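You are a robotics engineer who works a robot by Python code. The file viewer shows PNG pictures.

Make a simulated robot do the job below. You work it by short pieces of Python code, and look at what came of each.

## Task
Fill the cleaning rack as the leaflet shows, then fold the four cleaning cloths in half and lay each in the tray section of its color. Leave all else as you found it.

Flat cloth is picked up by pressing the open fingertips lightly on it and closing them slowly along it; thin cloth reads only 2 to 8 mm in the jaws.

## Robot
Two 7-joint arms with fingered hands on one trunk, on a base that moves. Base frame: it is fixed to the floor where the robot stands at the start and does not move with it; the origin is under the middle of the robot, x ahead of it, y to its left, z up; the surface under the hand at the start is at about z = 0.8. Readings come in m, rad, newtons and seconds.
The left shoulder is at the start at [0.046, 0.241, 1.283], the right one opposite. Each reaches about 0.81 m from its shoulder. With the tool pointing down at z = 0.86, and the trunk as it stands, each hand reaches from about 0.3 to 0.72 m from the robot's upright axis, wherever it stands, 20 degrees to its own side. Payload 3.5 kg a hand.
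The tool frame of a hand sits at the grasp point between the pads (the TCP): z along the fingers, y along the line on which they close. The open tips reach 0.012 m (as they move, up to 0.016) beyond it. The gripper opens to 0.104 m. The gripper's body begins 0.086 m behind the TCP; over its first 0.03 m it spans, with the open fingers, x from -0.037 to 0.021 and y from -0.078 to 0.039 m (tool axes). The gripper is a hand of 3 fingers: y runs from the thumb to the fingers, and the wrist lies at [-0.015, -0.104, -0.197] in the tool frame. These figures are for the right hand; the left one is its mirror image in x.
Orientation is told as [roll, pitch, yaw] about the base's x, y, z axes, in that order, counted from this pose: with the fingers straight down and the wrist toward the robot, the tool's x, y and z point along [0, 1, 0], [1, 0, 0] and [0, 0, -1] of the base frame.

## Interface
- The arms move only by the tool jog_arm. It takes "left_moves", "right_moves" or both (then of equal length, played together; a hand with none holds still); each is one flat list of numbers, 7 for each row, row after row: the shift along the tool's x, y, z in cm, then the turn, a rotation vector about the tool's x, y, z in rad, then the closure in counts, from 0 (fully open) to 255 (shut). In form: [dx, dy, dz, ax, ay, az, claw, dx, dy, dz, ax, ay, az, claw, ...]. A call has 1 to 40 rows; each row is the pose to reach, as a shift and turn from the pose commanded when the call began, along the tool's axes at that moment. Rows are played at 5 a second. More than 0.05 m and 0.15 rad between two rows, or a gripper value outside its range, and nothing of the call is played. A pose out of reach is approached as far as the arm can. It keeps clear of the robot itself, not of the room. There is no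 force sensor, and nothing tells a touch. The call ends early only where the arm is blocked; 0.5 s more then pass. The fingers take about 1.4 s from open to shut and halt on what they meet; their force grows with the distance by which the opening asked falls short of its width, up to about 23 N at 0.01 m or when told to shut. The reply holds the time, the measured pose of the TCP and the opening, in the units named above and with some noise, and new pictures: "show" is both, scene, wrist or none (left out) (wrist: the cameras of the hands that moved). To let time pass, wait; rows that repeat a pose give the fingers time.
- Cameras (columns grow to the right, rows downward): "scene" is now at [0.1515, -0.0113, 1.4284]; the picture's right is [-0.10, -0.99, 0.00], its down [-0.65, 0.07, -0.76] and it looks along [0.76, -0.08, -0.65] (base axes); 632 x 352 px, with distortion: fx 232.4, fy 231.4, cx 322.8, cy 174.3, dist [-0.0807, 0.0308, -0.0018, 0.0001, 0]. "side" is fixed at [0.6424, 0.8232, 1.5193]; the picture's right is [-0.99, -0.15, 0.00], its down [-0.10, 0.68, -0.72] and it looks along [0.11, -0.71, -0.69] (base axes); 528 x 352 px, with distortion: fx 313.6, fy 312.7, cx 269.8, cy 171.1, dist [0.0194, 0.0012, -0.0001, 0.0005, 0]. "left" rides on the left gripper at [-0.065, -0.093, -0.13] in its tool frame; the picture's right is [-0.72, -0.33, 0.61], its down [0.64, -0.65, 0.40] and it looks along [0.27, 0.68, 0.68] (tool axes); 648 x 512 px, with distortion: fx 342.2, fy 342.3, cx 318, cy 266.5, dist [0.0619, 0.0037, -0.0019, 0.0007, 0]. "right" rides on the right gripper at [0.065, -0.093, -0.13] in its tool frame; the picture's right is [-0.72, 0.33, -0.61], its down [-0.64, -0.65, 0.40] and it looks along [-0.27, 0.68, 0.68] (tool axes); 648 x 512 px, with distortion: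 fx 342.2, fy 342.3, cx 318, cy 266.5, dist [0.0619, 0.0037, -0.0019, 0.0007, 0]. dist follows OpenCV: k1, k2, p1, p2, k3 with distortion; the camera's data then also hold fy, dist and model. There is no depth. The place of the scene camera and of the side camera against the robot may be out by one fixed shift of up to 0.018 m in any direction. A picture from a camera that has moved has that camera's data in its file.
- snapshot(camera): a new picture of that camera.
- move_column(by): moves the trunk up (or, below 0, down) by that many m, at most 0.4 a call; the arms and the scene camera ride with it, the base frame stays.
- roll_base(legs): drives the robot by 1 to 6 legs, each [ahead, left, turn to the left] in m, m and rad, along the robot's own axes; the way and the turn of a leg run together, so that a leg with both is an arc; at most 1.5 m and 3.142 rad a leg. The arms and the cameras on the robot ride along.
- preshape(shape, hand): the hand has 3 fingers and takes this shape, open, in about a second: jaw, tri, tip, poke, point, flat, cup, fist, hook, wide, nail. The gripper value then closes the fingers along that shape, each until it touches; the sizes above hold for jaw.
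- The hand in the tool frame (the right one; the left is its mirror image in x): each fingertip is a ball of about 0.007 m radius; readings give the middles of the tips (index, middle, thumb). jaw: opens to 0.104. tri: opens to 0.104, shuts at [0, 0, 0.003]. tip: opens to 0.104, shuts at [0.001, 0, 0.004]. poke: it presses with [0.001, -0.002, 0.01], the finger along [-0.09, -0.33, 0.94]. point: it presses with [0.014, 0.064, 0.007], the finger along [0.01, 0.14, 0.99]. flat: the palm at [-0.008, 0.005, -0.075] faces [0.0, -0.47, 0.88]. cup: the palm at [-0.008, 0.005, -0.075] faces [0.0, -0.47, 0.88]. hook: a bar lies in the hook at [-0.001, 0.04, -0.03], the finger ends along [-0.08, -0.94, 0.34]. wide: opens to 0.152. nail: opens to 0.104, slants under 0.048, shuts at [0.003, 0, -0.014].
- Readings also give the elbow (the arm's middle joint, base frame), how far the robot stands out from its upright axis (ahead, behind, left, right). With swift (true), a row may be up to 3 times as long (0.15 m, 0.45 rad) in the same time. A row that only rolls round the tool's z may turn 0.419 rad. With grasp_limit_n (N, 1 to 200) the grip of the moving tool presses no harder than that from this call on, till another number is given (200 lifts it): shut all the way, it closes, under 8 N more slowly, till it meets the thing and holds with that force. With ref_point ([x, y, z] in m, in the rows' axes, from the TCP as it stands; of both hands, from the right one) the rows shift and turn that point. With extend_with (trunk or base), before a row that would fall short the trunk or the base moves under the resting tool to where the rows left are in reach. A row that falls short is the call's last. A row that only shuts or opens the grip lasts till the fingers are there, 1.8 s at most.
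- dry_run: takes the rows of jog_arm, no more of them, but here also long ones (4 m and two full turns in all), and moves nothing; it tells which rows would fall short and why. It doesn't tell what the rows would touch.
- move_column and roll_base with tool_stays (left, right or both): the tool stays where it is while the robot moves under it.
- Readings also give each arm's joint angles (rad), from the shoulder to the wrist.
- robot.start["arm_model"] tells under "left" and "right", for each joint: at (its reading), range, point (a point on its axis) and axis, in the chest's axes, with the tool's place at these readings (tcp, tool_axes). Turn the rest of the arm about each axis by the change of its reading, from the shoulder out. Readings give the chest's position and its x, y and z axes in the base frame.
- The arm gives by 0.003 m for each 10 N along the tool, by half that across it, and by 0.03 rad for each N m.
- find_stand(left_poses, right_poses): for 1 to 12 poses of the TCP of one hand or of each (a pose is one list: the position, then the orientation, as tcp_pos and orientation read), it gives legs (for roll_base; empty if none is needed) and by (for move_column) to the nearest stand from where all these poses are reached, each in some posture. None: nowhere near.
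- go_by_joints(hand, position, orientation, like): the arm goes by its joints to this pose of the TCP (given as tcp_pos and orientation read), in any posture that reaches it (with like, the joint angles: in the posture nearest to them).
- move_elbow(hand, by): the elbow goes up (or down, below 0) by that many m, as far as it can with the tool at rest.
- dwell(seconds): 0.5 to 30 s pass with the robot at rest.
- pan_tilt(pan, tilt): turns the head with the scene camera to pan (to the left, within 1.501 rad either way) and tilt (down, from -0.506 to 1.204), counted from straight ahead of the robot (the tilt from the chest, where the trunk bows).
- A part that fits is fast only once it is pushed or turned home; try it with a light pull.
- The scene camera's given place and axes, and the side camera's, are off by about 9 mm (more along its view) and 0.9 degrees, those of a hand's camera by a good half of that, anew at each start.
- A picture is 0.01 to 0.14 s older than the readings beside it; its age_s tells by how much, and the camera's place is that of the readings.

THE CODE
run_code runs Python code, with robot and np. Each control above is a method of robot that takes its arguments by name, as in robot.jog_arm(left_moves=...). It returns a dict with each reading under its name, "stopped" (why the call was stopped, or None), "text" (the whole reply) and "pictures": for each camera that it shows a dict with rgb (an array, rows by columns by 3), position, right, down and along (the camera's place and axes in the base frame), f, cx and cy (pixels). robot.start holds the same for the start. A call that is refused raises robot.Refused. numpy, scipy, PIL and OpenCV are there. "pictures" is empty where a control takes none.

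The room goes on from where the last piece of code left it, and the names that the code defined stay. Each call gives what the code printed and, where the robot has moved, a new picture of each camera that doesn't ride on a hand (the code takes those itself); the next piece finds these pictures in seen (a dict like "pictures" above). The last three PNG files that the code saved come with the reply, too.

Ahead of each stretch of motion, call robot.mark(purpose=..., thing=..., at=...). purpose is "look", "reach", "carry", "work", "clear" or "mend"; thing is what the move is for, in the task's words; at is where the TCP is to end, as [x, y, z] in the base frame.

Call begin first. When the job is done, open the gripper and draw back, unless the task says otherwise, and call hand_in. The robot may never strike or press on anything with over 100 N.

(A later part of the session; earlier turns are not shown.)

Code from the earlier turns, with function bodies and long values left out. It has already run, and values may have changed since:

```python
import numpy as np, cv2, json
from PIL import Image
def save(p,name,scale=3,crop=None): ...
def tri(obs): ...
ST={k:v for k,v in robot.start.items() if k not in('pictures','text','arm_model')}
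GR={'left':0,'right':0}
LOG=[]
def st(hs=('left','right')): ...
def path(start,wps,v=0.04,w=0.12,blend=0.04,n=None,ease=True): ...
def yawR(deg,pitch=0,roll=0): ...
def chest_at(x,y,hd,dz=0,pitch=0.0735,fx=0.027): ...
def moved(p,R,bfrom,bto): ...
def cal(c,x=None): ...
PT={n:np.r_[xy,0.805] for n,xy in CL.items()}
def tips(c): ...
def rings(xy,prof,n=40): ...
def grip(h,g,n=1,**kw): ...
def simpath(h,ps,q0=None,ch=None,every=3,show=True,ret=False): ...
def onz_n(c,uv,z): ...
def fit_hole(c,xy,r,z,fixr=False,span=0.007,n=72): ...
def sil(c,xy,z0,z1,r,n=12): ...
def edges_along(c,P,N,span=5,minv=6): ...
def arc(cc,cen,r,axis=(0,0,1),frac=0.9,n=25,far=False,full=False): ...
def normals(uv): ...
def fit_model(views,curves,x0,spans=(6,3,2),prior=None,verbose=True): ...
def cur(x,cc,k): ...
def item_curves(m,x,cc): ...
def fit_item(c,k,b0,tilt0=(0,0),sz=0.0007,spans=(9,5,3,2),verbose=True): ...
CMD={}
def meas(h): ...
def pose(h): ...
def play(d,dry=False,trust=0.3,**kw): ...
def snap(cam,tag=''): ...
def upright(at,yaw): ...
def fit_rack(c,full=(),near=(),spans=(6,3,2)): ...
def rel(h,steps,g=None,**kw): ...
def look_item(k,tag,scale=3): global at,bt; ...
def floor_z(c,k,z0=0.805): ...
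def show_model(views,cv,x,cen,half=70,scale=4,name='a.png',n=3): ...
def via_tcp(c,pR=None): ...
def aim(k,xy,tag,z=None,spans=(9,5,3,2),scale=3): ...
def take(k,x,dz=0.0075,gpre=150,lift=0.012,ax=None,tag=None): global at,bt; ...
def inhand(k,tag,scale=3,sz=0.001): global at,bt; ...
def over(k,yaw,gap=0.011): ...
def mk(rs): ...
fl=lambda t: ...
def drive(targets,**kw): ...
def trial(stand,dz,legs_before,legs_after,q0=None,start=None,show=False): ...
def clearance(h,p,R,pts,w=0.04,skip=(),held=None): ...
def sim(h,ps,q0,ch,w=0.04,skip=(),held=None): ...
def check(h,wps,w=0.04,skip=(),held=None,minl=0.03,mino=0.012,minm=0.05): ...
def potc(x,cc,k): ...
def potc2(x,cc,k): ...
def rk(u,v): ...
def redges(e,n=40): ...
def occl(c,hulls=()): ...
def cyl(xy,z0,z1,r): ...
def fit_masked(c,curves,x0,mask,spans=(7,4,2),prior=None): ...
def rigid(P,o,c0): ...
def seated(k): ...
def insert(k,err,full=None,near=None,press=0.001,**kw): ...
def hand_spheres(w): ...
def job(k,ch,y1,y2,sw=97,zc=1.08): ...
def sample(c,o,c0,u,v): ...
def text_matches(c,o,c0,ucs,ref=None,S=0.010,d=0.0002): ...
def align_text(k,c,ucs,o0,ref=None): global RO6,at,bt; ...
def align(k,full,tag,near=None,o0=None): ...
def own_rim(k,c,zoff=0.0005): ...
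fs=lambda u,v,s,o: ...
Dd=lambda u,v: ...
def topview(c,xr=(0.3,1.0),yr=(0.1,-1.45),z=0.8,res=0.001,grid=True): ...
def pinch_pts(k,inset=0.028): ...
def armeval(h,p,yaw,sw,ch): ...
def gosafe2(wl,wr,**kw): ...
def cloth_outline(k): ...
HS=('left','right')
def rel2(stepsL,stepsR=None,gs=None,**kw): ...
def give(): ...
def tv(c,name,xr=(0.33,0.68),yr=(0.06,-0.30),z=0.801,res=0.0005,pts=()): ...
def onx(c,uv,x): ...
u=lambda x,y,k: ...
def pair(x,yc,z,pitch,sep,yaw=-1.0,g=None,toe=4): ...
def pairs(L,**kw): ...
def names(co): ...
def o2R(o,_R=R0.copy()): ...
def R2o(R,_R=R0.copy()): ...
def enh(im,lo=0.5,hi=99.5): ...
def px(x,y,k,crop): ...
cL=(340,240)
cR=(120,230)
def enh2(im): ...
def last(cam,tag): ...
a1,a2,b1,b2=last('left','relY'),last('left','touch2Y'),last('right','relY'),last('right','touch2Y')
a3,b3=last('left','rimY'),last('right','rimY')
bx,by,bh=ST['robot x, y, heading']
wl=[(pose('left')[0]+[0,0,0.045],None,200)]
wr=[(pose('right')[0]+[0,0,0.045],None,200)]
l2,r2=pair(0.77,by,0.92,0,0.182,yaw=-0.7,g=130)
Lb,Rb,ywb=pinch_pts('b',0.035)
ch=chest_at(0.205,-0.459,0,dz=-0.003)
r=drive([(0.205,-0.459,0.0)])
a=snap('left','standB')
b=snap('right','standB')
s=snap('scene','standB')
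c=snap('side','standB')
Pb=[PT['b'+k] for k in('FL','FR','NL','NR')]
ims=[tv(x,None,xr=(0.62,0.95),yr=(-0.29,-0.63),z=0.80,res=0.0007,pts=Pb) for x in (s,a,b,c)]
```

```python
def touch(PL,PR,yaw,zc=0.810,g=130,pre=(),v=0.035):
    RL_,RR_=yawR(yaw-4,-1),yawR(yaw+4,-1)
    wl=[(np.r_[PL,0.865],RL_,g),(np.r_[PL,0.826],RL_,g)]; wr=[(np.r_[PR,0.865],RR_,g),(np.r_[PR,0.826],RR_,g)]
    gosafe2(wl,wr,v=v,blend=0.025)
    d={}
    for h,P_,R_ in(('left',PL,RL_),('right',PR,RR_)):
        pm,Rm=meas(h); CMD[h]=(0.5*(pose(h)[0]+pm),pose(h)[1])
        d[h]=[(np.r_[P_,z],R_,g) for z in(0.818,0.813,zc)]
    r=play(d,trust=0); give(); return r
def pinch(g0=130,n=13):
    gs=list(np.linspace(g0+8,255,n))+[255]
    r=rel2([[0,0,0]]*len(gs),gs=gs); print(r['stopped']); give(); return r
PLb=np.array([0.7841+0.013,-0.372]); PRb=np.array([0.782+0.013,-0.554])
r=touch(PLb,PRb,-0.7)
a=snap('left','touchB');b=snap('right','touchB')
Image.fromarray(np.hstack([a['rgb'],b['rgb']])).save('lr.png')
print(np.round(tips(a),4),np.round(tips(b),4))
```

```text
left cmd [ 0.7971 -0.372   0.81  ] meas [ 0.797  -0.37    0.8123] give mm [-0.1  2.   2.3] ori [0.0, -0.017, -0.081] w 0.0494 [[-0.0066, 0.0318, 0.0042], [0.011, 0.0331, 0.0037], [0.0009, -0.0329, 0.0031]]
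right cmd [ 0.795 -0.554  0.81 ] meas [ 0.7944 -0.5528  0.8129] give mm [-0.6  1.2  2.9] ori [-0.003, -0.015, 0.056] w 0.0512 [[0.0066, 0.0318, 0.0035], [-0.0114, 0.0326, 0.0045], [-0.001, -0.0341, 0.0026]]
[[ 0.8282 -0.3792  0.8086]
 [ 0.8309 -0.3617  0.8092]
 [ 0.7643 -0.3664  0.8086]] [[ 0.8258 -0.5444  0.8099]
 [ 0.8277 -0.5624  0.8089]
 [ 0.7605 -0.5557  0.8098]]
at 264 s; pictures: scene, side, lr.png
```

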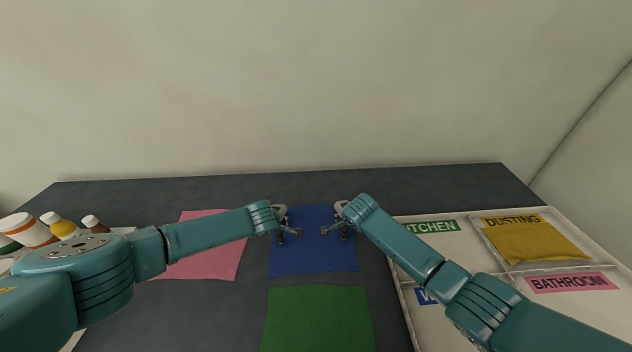

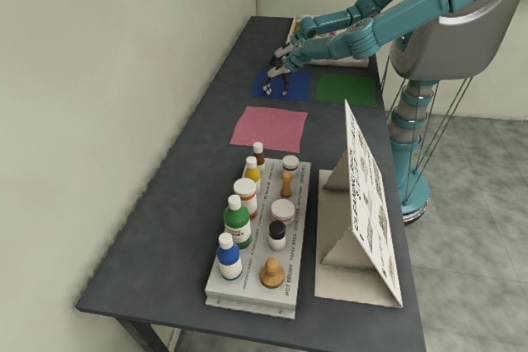

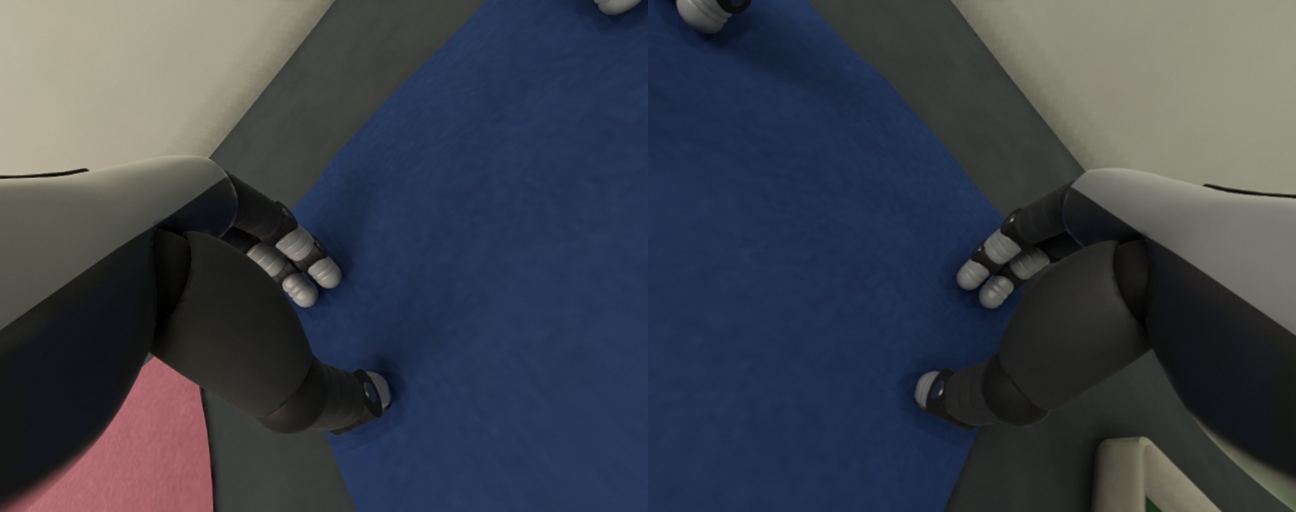

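```python
robot.mark(purpose='work',thing='blue cloth',at=[0.796,-0.463,0.81])
r=pinch()
a=snap('left','pinchB');b=snap('right','pinchB');s=snap('scene','pinchB');c=snap('side','pinchB')
Image.fromarray(np.hstack([enh(a['rgb']),enh(b['rgb'])])).save('lr.png')
ims=[tv(x,None,xr=(0.62,0.95),yr=(-0.29,-0.63),z=0.80,res=0.0007,pts=Pb+list(tips(a))+list(tips(b))) for x in (s,a,b,c)]
Image.fromarray(np.hstack(ims)).save('t1.png')
```

```text
None
left cmd [ 0.7971 -0.372   0.81  ] meas [ 0.7968 -0.3714  0.8137] give mm [-0.3  0.6  3.7] ori [-0.002, -0.018, -0.081] w 0.0 [[-0.0058, 0.0049, 0.0049], [0.0109, 0.0012, 0.0038], [0.0002, -0.0039, 0.0041]]
right cmd [ 0.795 -0.554  0.81 ] meas [ 0.7944 -0.553   0.8104] give mm [-0.6  1.   0.4] ori [-0.001, -0.022, 0.057] w 0.005 [[0.0078, 0.0079, 0.0027], [-0.0108, 0.0065, 0.0022], [0.0002, -0.0021, -0.0002]]
at 270 s; pictures: scene, side, lr.png, t1.png
```

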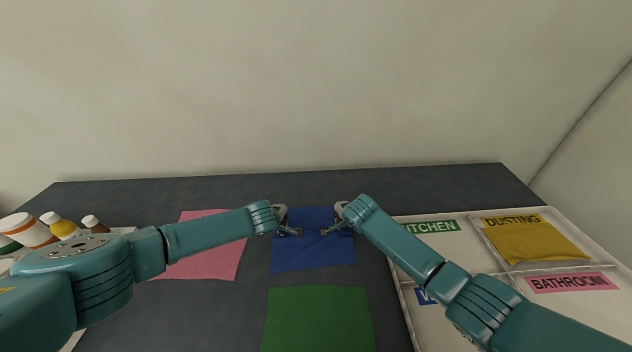

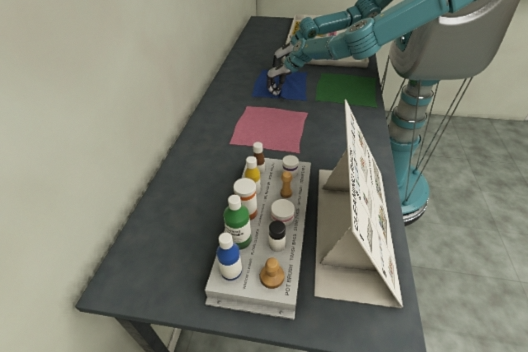

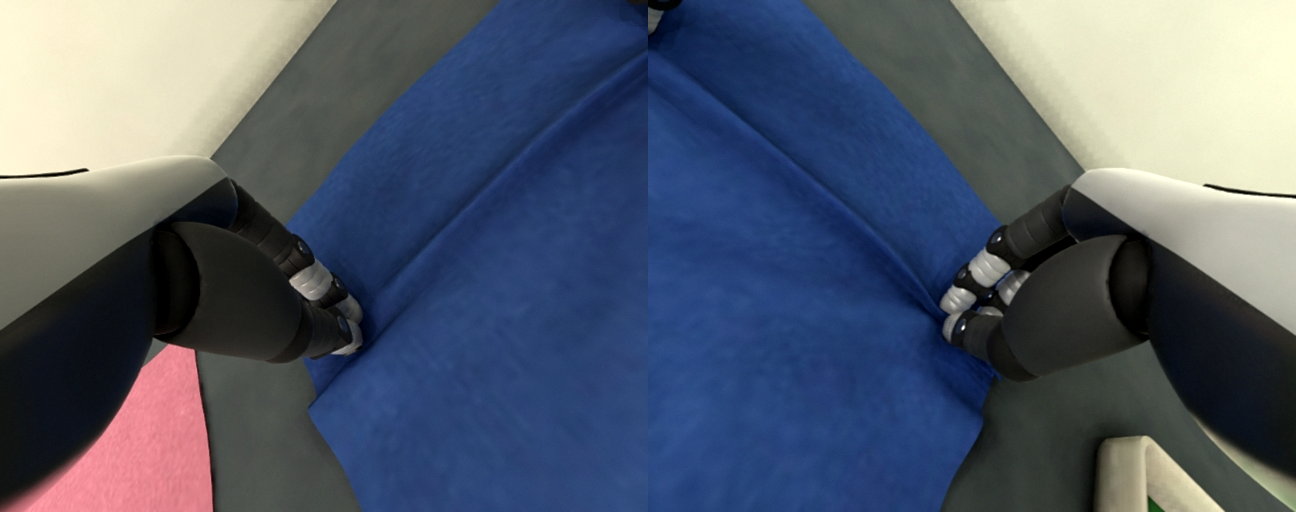

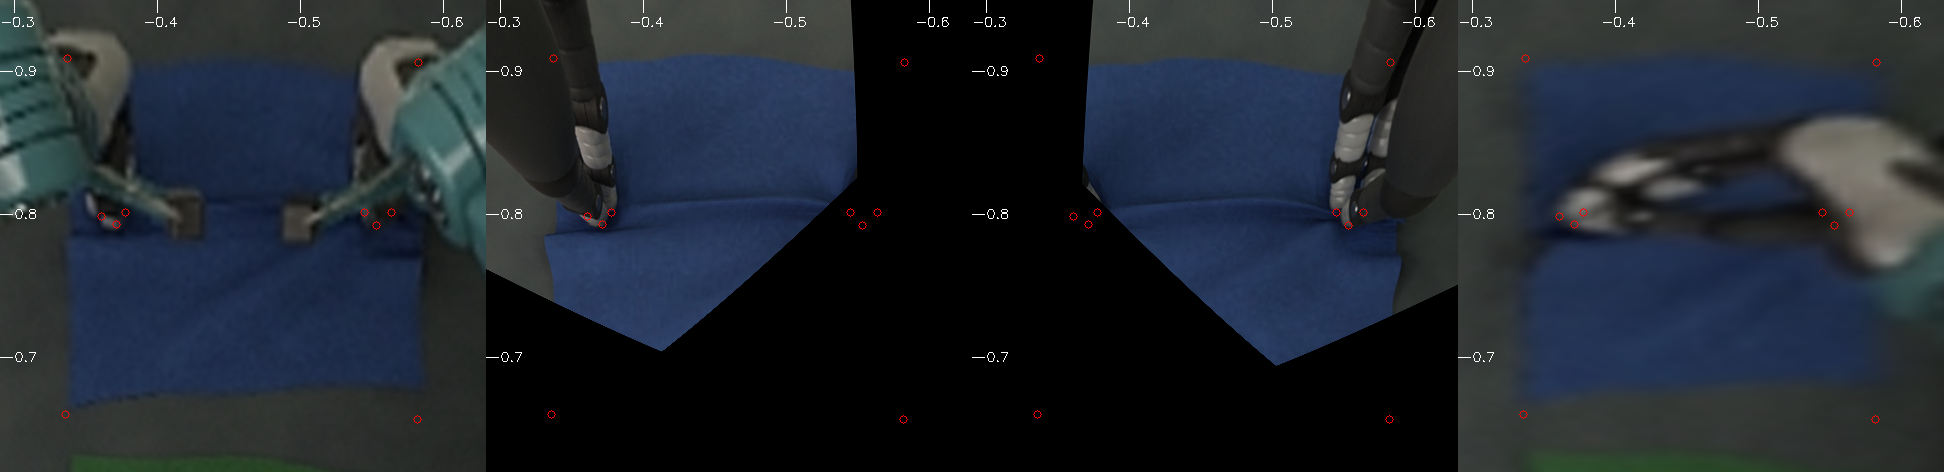

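```python
def repinch(h,target,g0=130,n=13):
    p,R=pose(h); d=np.array(target,float)-p; dz=d[2]; d[2]=0
    rows=[(p+[0,0,0.008],R,255),(p+d*0.15+[0,0,0.016],R,225),(p+d*0.4+[0,0,0.02],R,192),(p+d*0.7+[0,0,0.02],R,160),(p+d*0.95+[0,0,0.016],R,g0),(p+d+[0,0,0.009+dz],R,g0),(p+d+[0,0,0.003+dz],R,g0),(p+d+[0,0,dz],R,g0)]
    play({h:rows},trust=0); give(); c0=snap(h,'retouch')
    gs=list(np.linspace(g0+8,255,n))+[255]
    r=play({h:[(pose(h)[0],R,g) for g in gs]},trust=0); print(r['stopped']); give(); return c0
robot.mark(purpose='mend',thing='blue cloth',at=[0.813,-0.377,0.81])
a0=repinch('left',[0.813,-0.377,0.8095])
a=snap('left','pinchB2');b=snap('right','pinchB2');s=snap('scene','pinchB2');c=snap('side','pinchB2')
Image.fromarray(np.hstack([enh(a0['rgb']),enh(a['rgb'])])).save('lr.png')
ims=[tv(x,None,xr=(0.62,0.95),yr=(-0.29,-0.63),z=0.80,res=0.0007,pts=Pb+list(tips(a))+list(tips(b))) for x in (s,a,b,c)]
Image.fromarray(np.hstack(ims)).save('t1.png')
```

```text
left cmd [ 0.813  -0.377   0.8095] meas [ 0.8143 -0.3754  0.8126] give mm [1.3 1.6 3.1] ori [-0.002, -0.017, -0.082] w 0.0504 [[-0.0058, 0.0332, 0.0046], [0.0111, 0.034, 0.004], [0.0011, -0.0327, 0.0033]]
right cmd [ 0.795 -0.554  0.81 ] meas [ 0.7947 -0.5508  0.8119] give mm [-0.3  3.2  1.9] ori [0.001, -0.021, 0.057] w 0.0034 [[0.0073, 0.0081, 0.0032], [-0.011, 0.0059, 0.0015], [0.0002, -0.0021, -0.0002]]
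None
left cmd [ 0.813  -0.377   0.8095] meas [ 0.8125 -0.3762  0.812 ] give mm [-0.5  0.8  2.5] ori [-0.002, -0.019, -0.081] w 0.0079 [[-0.005, 0.0109, 0.003], [0.0105, 0.0086, 0.0022], [-0.0009, -0.0031, 0.0]]
right cmd [ 0.795 -0.554  0.81 ] meas [ 0.795  -0.5505  0.8109] give mm [0.  3.5 0.9] ori [0.003, -0.021, 0.058] w 0.0017 [[0.0067, 0.0046, 0.0015], [-0.0109, 0.0065, 0.0032], [-0.0021, -0.001, -0.0003]]
at 277 s; pictures: scene, side, lr.png, t1.png
```

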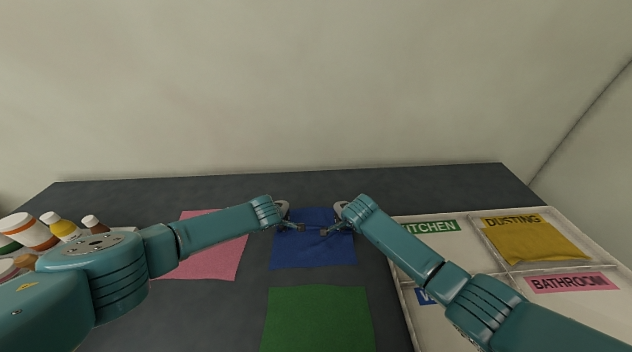

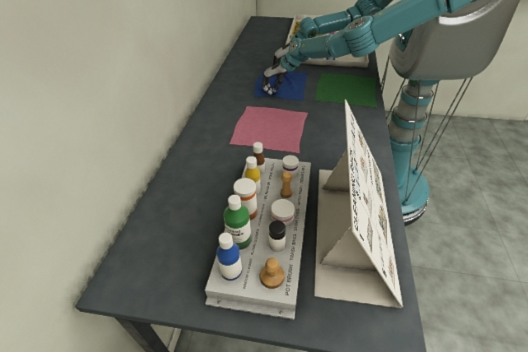

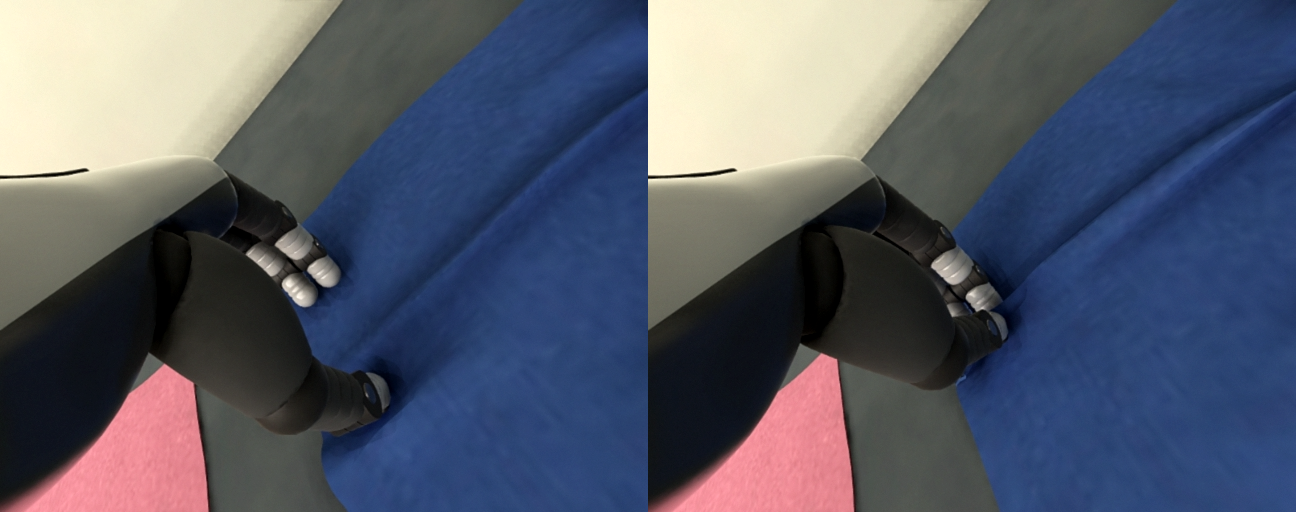

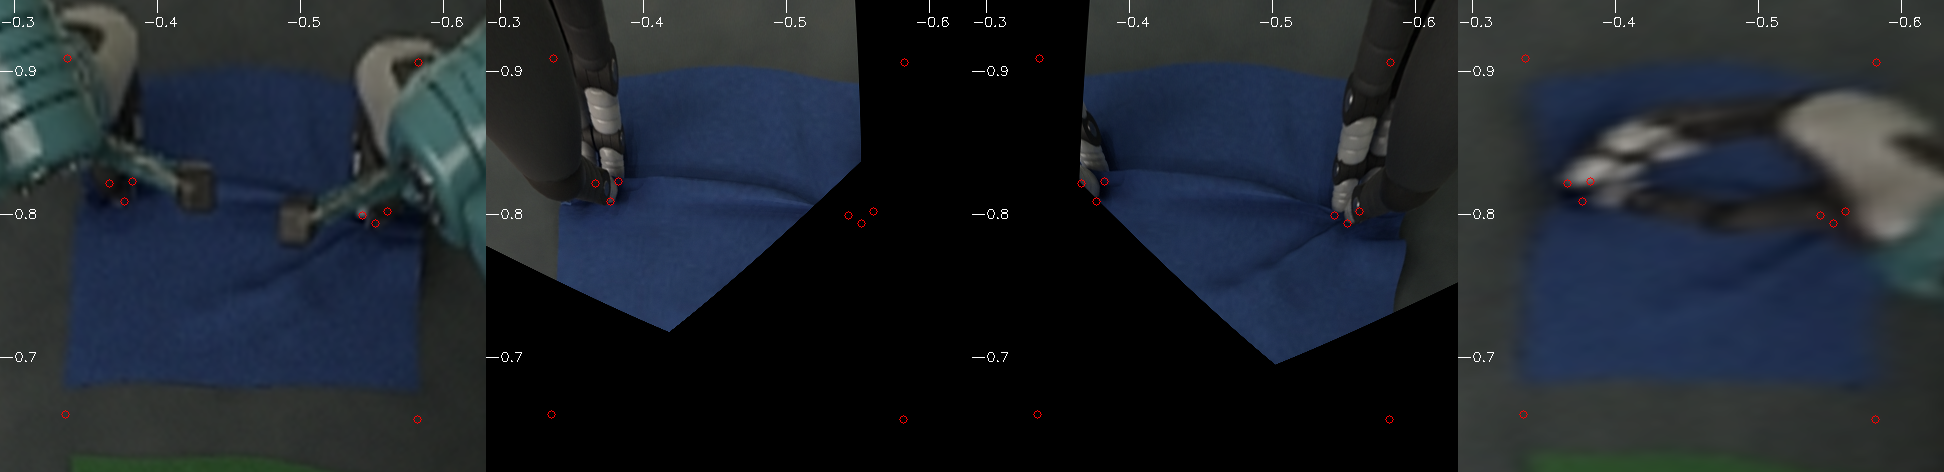

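```python
def gam(im,g=0.6): return (255*(enh(im)/255.)**g).astype(np.uint8)
b0=last('right','pinchB')
Image.fromarray(np.hstack([cv2.resize(gam(x['rgb'])[180:470,130:400],None,fx=3.4,fy=3.4,interpolation=cv2.INTER_CUBIC) for x in(b0,b)])).save('t1.png')
save(gam(s['rgb']),'s.png',9,crop=(255,190,375,285))
```

```text
at 277 s; pictures: t1.png, s.png
```

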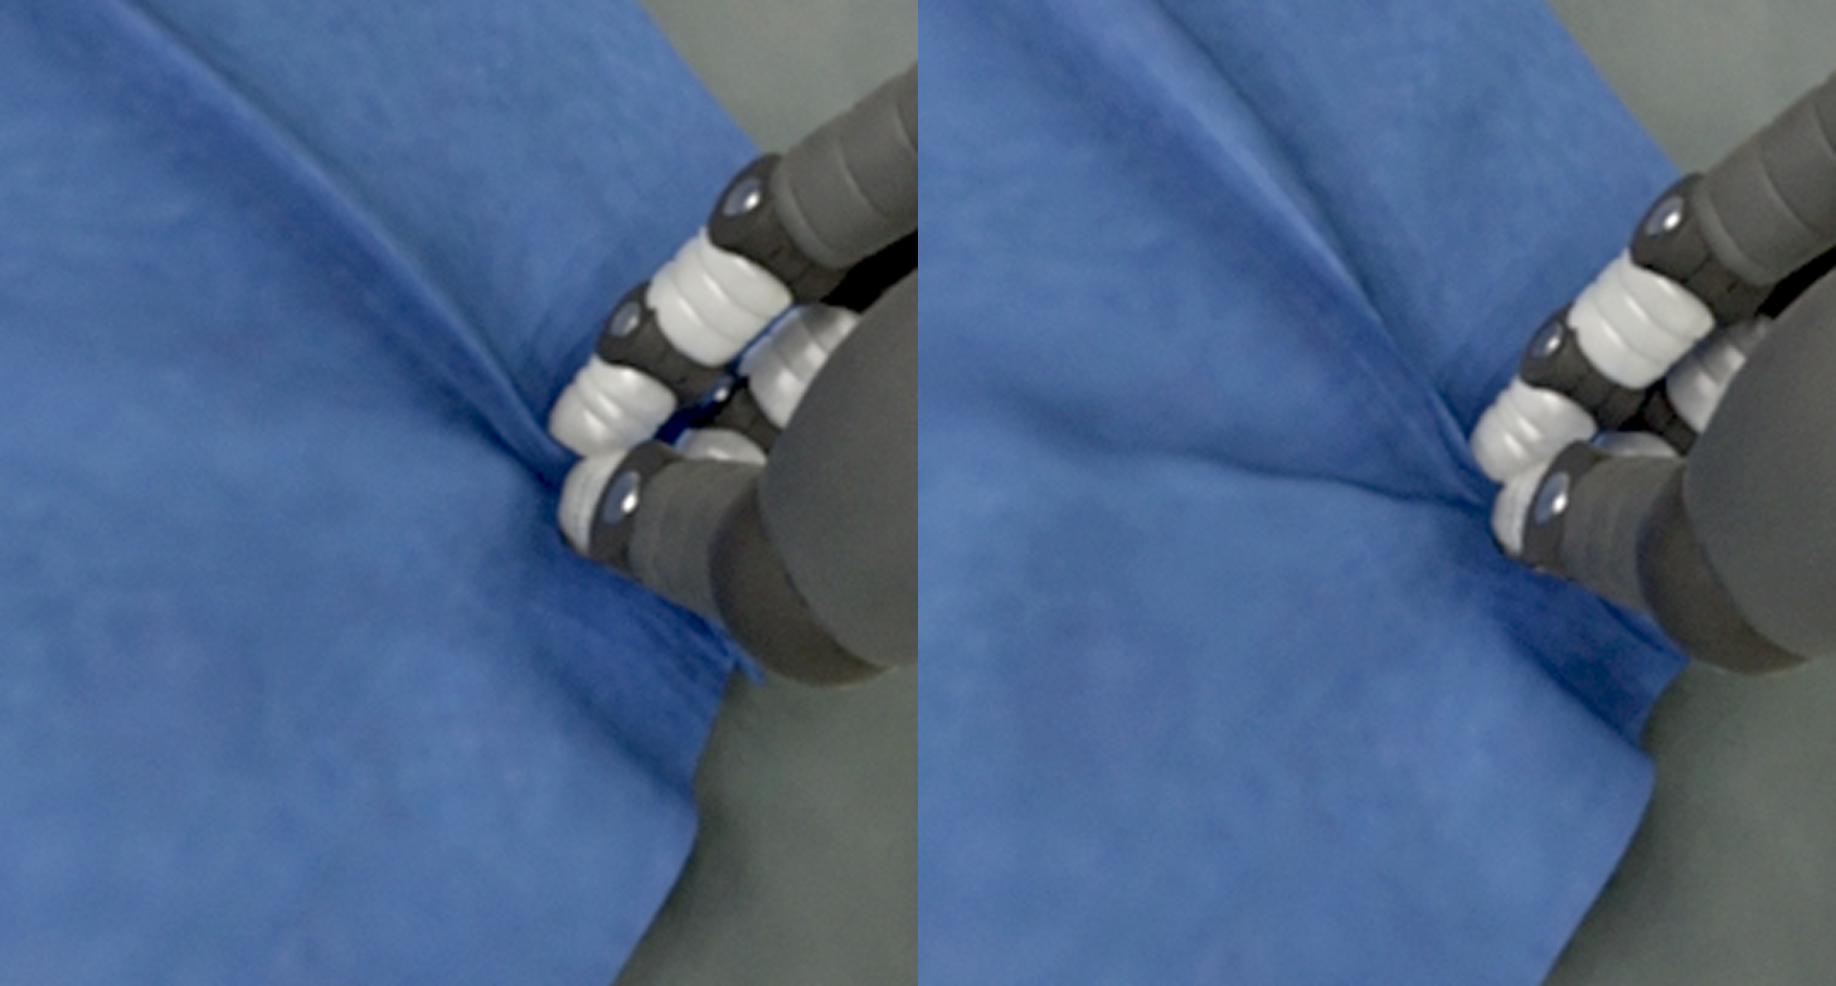

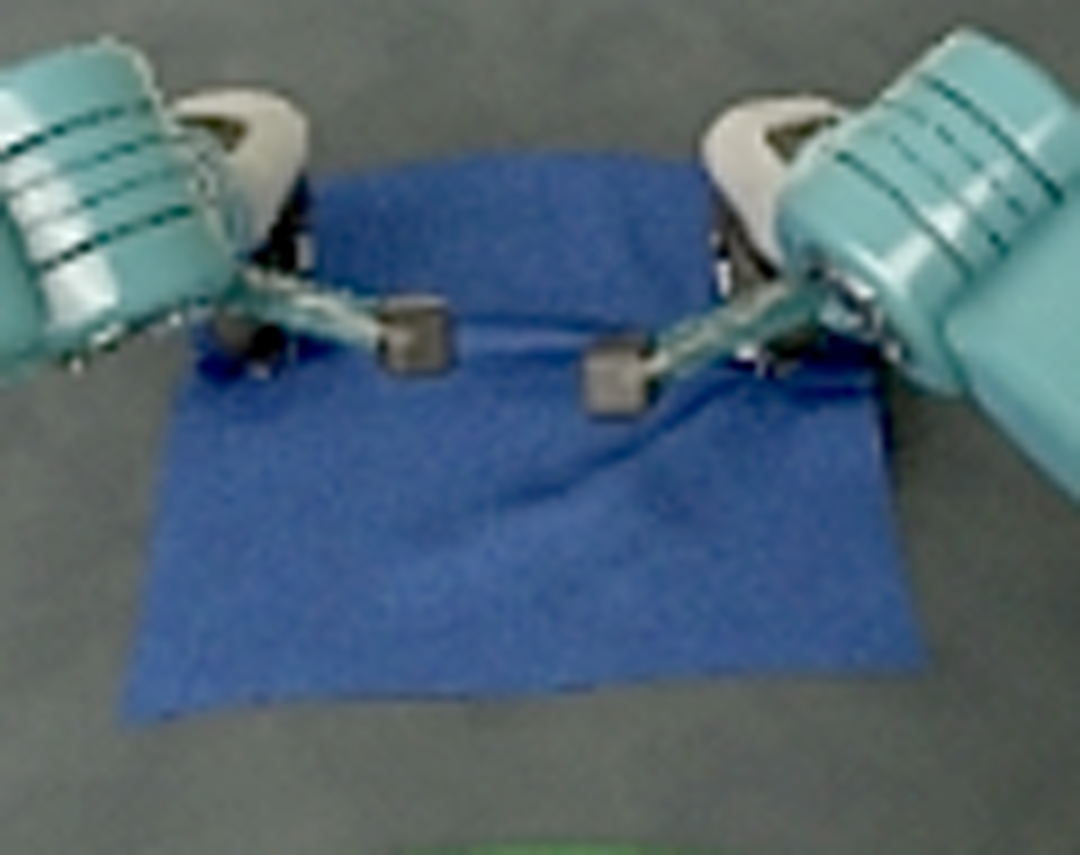

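```python
robot.mark(purpose='mend',thing='blue cloth',at=[0.79,-0.463,0.84])
d={}
for h,tx,ty in(('left',0.788,-0.374),('right',0.786,-0.552)):
    p,R=pose(h); dv=np.array([tx-p[0],ty-p[1],0])
    d[h]=[(p+[0,0,0.003],R,240),(p+[0,0,0.006],R,215),(p+[0,0,0.013],R,188),(p+dv*0.15+[0,0,0.022],R,158),(p+dv*0.55+[0,0,0.028],R,126),(p+dv*0.9+[0,0,0.03],R,100),(p+dv+[0,0,0.03],R,100)]
r=play(d,trust=0); give()
a=snap('left','relB');b=snap('right','relB');s=snap('scene','relB');c=snap('side','relB')
Image.fromarray(np.hstack([gam(a['rgb']),gam(b['rgb'])])).save('lr.png')
ims=[gam(tv(x,None,xr=(0.62,0.95),yr=(-0.29,-0.63),z=0.80,res=0.0007,pts=Pb+list(tips(a))+list(tips(b)))) for x in (s,a,b,c)]
Image.fromarray(np.hstack(ims)).save('t1.png')
```

```text
left cmd [ 0.788  -0.374   0.8395] meas [ 0.7881 -0.3711  0.8395] give mm [0.1 2.9 0. ] ori [0.001, -0.018, -0.078] w 0.0609 [[-0.0066, 0.038, 0.004], [0.0109, 0.0383, 0.0041], [-0.0001, -0.0399, 0.0027]]
right cmd [ 0.786 -0.552  0.84 ] meas [ 0.7851 -0.551   0.8382] give mm [-0.9  1.  -1.8] ori [-0.001, -0.015, 0.057] w 0.0622 [[0.0065, 0.0378, 0.0037], [-0.0103, 0.0384, 0.0042], [0.0001, -0.0399, 0.0025]]
at 279 s; pictures: scene, side, lr.png, t1.png
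```

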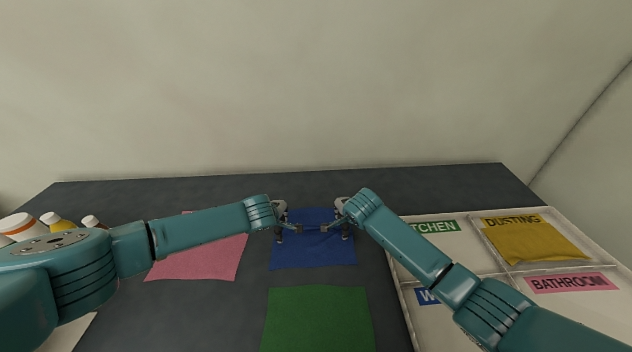

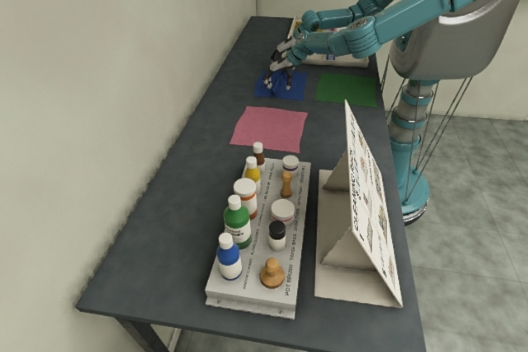

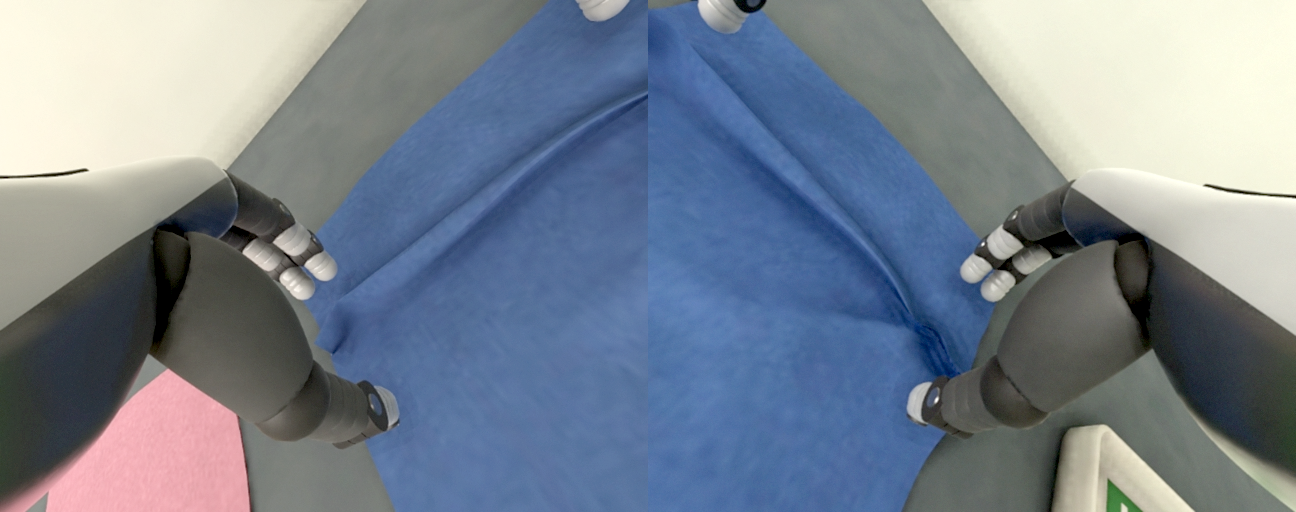

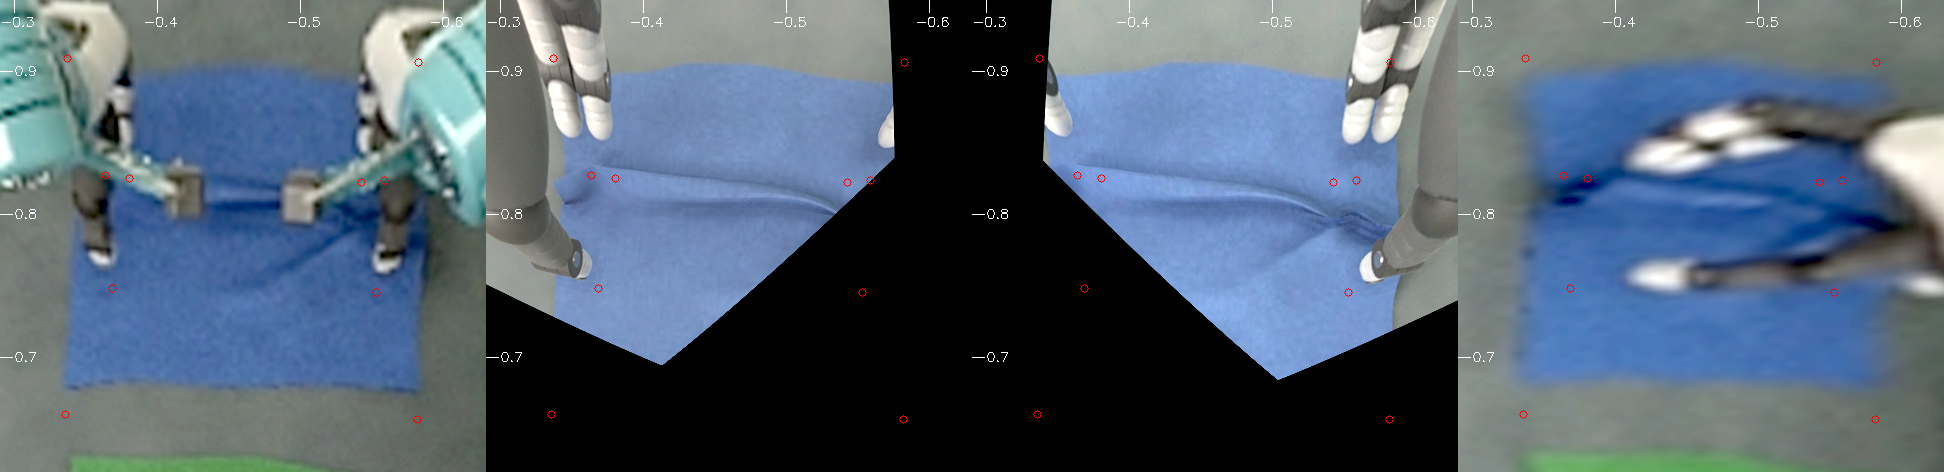

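```python
robot.mark(purpose='mend',thing='blue cloth',at=[0.694,-0.463,0.81])
d={}
for h,ty in(('left',-0.372),('right',-0.550)):
    p,R=pose(h)
    d[h]=[(np.array([0.775,ty,0.839]),R,118),(np.array([0.752,ty,0.835]),R,140),(np.array([0.735,ty,0.826]),R,140),(np.array([0.73,ty,0.816]),R,140),(np.array([0.73,ty,0.8105]),R,140),(np.array([0.73,ty,0.8098]),R,140)]
    d[h]+=[(np.array([0.73-0.036*(i+1)/6,ty,0.8098]),R,140) for i in range(6)]
r=play(d,trust=0); give()
a=snap('left','flatB');b=snap('right','flatB');s=snap('scene','flatB');c=snap('side','flatB')
Image.fromarray(np.hstack([gam(a['rgb']),gam(b['rgb'])])).save('lr.png')
ims=[gam(tv(x,None,xr=(0.60,0.93),yr=(-0.29,-0.63),z=0.80,res=0.0007,pts=Pb+list(tips(a))+list(tips(b)))) for x in (s,a,b,c)]
Image.fromarray(np.hstack(ims)).save('t1.png')
```

```text
left cmd [ 0.694  -0.372   0.8098] meas [ 0.6973 -0.3722  0.8129] give mm [ 3.3 -0.2  3.1] ori [0.001, -0.019, -0.08] w 0.0472 [[-0.0059, 0.0301, 0.0042], [0.0114, 0.031, 0.0042], [0.0002, -0.0303, 0.0031]]
right cmd [ 0.694  -0.55    0.8098] meas [ 0.6968 -0.5485  0.8127] give mm [2.8 1.5 2.9] ori [0.001, -0.02, 0.057] w 0.0492 [[0.0062, 0.0305, 0.0041], [-0.0118, 0.0292, 0.0041], [0.0, -0.0333, 0.0022]]
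at 282 s; pictures: scene, side, lr.png, t1.png
```

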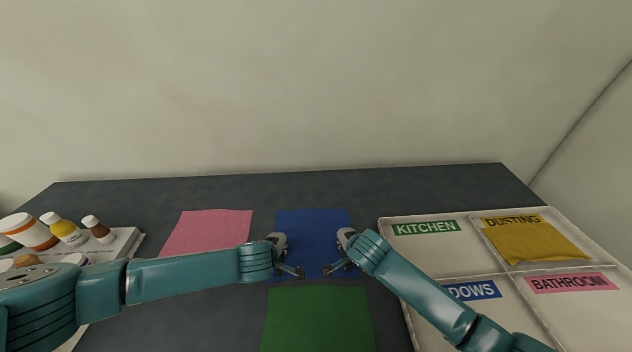

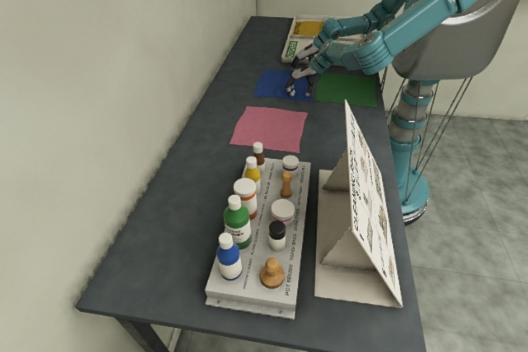

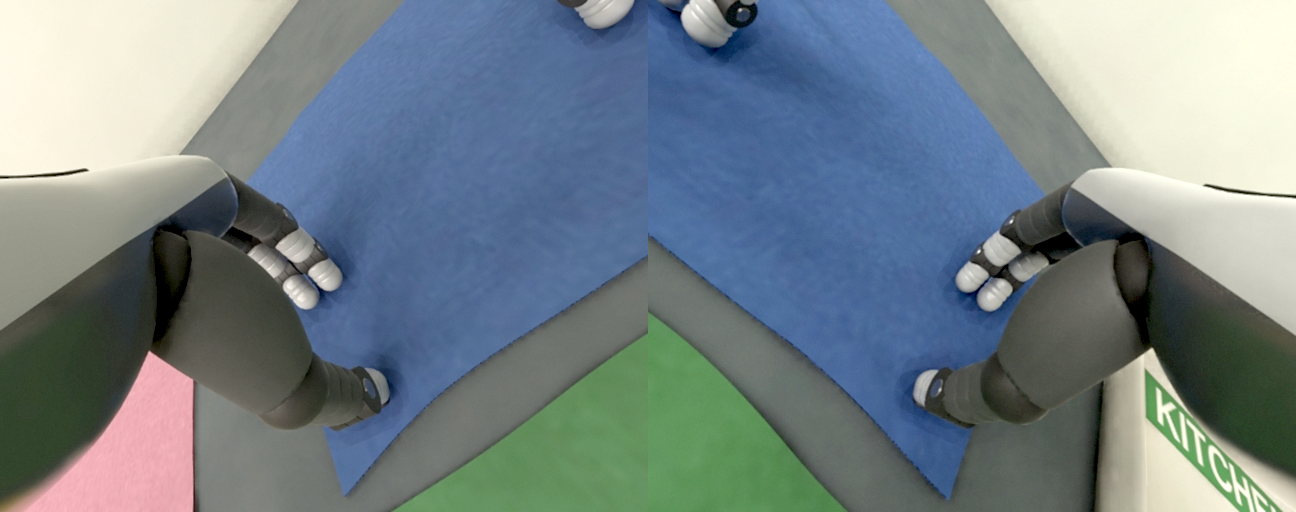

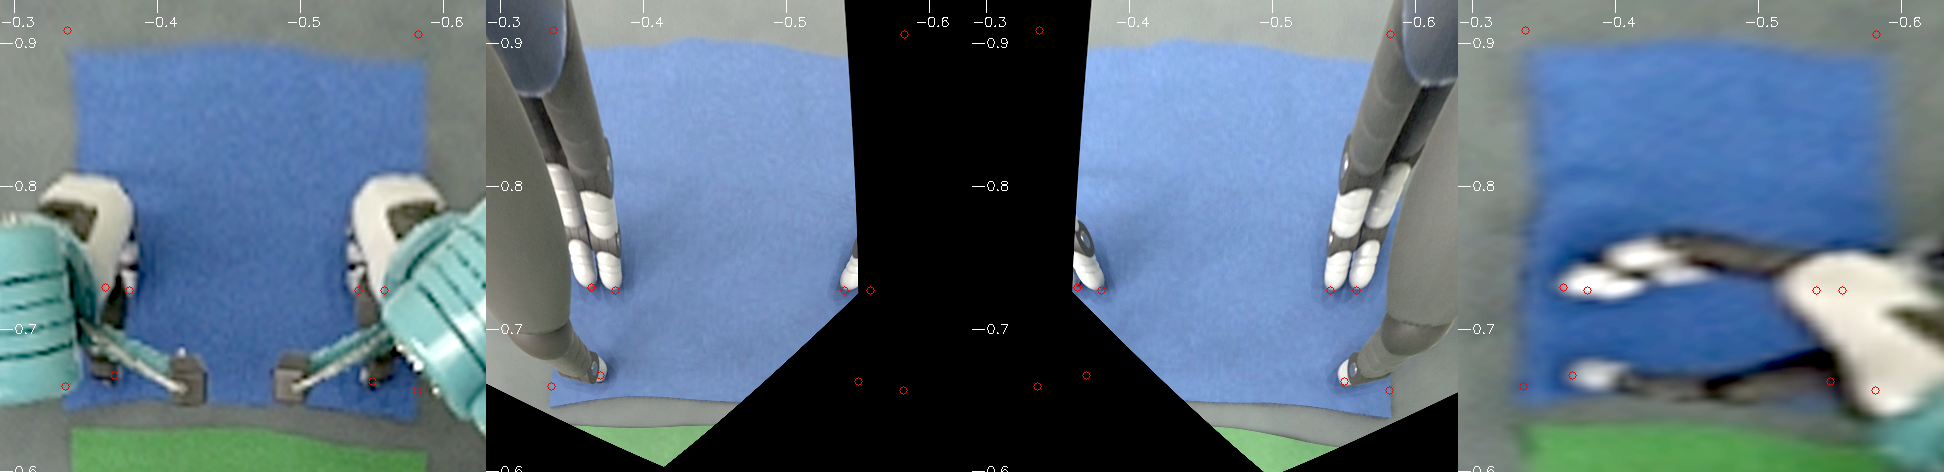

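```python
KF=0.000207
def sweep(g1,n):
    d={}
    for h in HS:
        p,R=pose(h); f=R[:,1].copy(); f[2]=0; f/=np.linalg.norm(f); g0=GR[h]
        d[h]=[(p+f*KF*(min(g,250)-min(g0,250)),R,g) for g in np.linspace(g0,g1,n+1)[1:]]
    r=play(d,trust=0); return r
robot.mark(purpose='reach',thing='blue cloth',at=[0.7675,-0.464,0.81])
d={}
for h,tx,ty in(('left',0.771,-0.374),('right',0.764,-0.554)):
    p,R=pose(h); dv=np.array([tx-p[0],ty-p[1],0])
    d[h]=[(p+[0.002,0,0.007],R,140),(p+dv*0.15+[0,0,0.016],R,135),(p+dv*0.5+[0,0,0.02],R,125),(p+dv*0.85+[0,0,0.017],R,120),(p+dv+[0,0,0.01],R,120),(p+dv+[0,0,0.003],R,120),(p+dv,R,120)]
r=play(d,trust=0); give()
a0=snap('left','touchB3');b0=snap('right','touchB3')
robot.mark(purpose='work',thing='blue cloth',at=[0.794,-0.464,0.81])
r=sweep(165,6); give()
a=snap('left','sw1');b=snap('right','sw1');s=snap('scene','sw1')
Image.fromarray(np.hstack([gam(a['rgb']),gam(b['rgb'])])).save('lr.png')
ims=[gam(tv(x,None,xr=(0.60,0.93),yr=(-0.29,-0.63),z=0.80,res=0.0007,pts=list(tips(a))+list(tips(b)))) for x in (s,a,b)]
Image.fromarray(np.hstack(ims)).save('t1.png')
print(np.round(tips(a0),4),np.round(tips(a),4),np.round(tips(b0),4),np.round(tips(b),4))
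```

```text
left cmd [ 0.771  -0.374   0.8098] meas [ 0.7702 -0.3754  0.8126] give mm [-0.8 -1.4  2.8] ori [-0.002, -0.015, -0.082] w 0.0556 [[-0.0063, 0.0341, 0.0042], [0.0114, 0.0354, 0.0037], [0.0005, -0.0359, 0.0027]]
right cmd [ 0.764  -0.554   0.8098] meas [ 0.7639 -0.554   0.8119] give mm [-0.1  0.   2.1] ori [-0.001, -0.016, 0.058] w 0.055 [[0.0059, 0.0349, 0.0044], [-0.0109, 0.034, 0.0037], [-0.0013, -0.0359, 0.0032]]
left cmd [ 0.7803 -0.3748  0.8098] meas [ 0.7811 -0.3736  0.8118] give mm [0.8 1.2 2. ] ori [0.0, -0.019, -0.08] w 0.0368 [[-0.0063, 0.0276, 0.0036], [0.0111, 0.0261, 0.0035], [0.0001, -0.0248, 0.0032]]
right cmd [ 0.7733 -0.5535  0.8098] meas [ 0.775  -0.5517  0.8124] give mm [1.7 1.8 2.6] ori [0.0, -0.02, 0.055] w 0.037 [[0.0059, 0.0268, 0.0037], [-0.0107, 0.0255, 0.0042], [0.0007, -0.0229, 0.0015]]
[[ 0.8037 -0.3845  0.8089]
 [ 0.8065 -0.3669  0.8094]
 [ 0.7345 -0.372   0.8094]] [[ 0.8082 -0.3821  0.8087]
 [ 0.8081 -0.3646  0.8088]
 [ 0.7565 -0.3715  0.8081]] [[ 0.7985 -0.5461  0.8081]
 [ 0.7985 -0.5629  0.8088]
 [ 0.7282 -0.5574  0.8081]] [[ 0.8015 -0.5443  0.8092]
 [ 0.8011 -0.561   0.8087]
 [ 0.7521 -0.5523  0.8104]]
at 286 s; pictures: scene, side, lr.png, t1.png
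```

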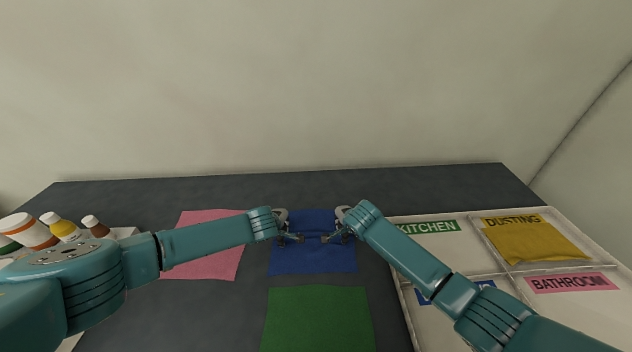

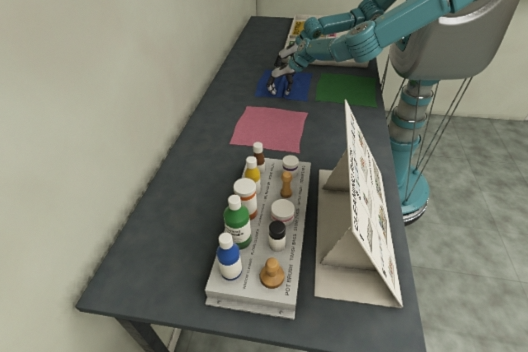

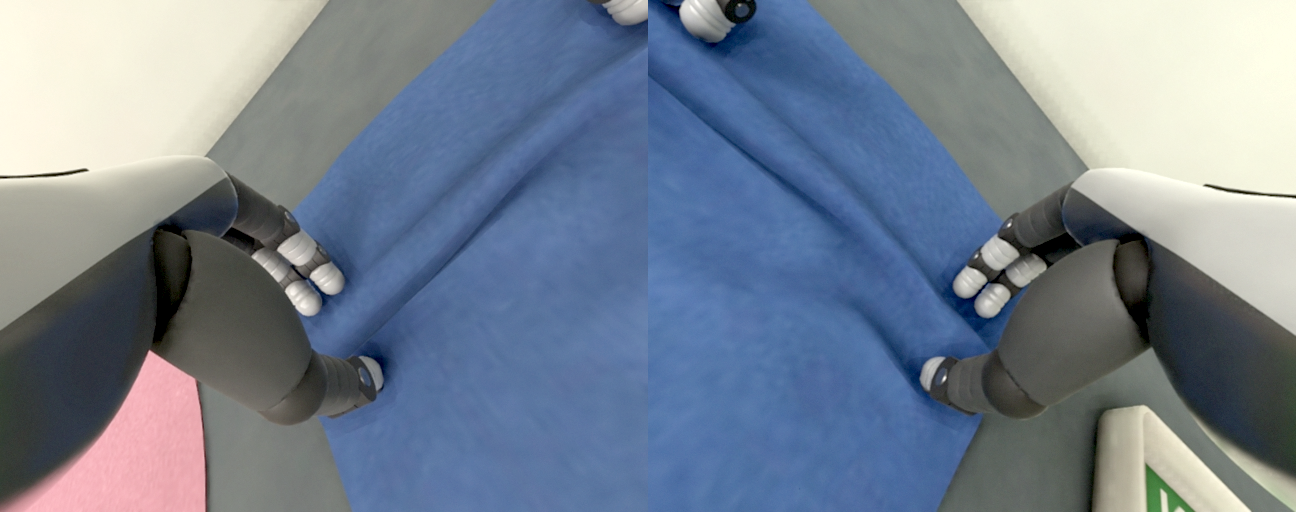

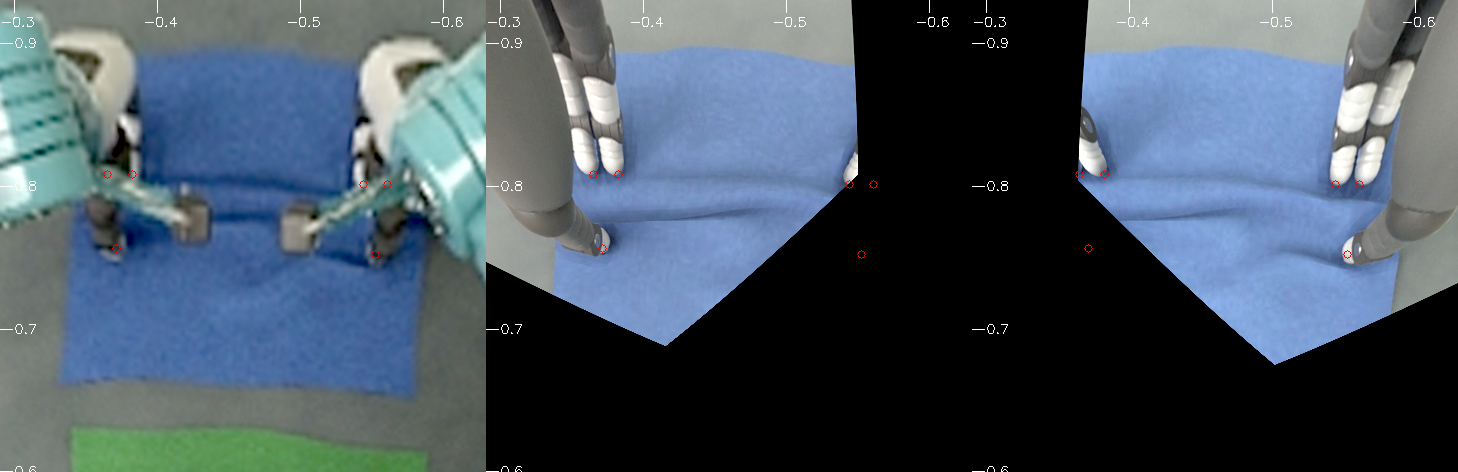

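```python
def sweep(g1,n,k=(1,1),extra=0):
    d={}
    for h,kk in zip(('left','right'),k):
        p,R=pose(h); f=R[:,1].copy(); f[2]=0; f/=np.linalg.norm(f); g0=GR[h]
        d[h]=[(p+f*kk*KF*(min(g,250)-min(g0,250)),R,g) for g in list(np.linspace(g0,g1,n+1)[1:])+[g1]*extra]
    r=play(d,trust=0); return r
r=sweep(255,10,k=(0.3,0.0),extra=1); give()
a=snap('left','sw2');b=snap('right','sw2');s=snap('scene','sw2')
Image.fromarray(np.hstack([gam(a['rgb']),gam(b['rgb'])])).save('lr.png')
ims=[gam(tv(x,None,xr=(0.60,0.93),yr=(-0.29,-0.63),z=0.80,res=0.0007,pts=list(tips(a))+list(tips(b)))) for x in (s,a,b)]
Image.fromarray(np.hstack(ims)).save('t1.png')
print(np.round(tips(a),4),np.round(tips(b),4))
```

```text
left cmd [ 0.7855 -0.3752  0.8098] meas [ 0.7852 -0.3754  0.8108] give mm [-0.3 -0.2  1. ] ori [-0.006, -0.02, -0.079] w 0.0057 [[-0.0039, 0.0083, 0.0031], [0.0113, 0.0095, 0.0021], [0.0014, 0.0013, -0.0008]]
right cmd [ 0.7733 -0.5535  0.8098] meas [ 0.7724 -0.553   0.8114] give mm [-0.9  0.5  1.6] ori [0.0, -0.02, 0.055] w 0.0048 [[0.0061, 0.0092, 0.0024], [-0.0101, 0.0072, 0.0018], [0.0005, -0.0024, 0.0011]]
[[ 0.7932 -0.38    0.8079]
 [ 0.7956 -0.3649  0.8088]
 [ 0.7866 -0.3741  0.8116]] [[ 0.7813 -0.5464  0.8092]
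 [ 0.7802 -0.5627  0.8097]
 [ 0.77   -0.5526  0.8103]]
at 290 s; pictures: scene, side, lr.png, t1.png
```

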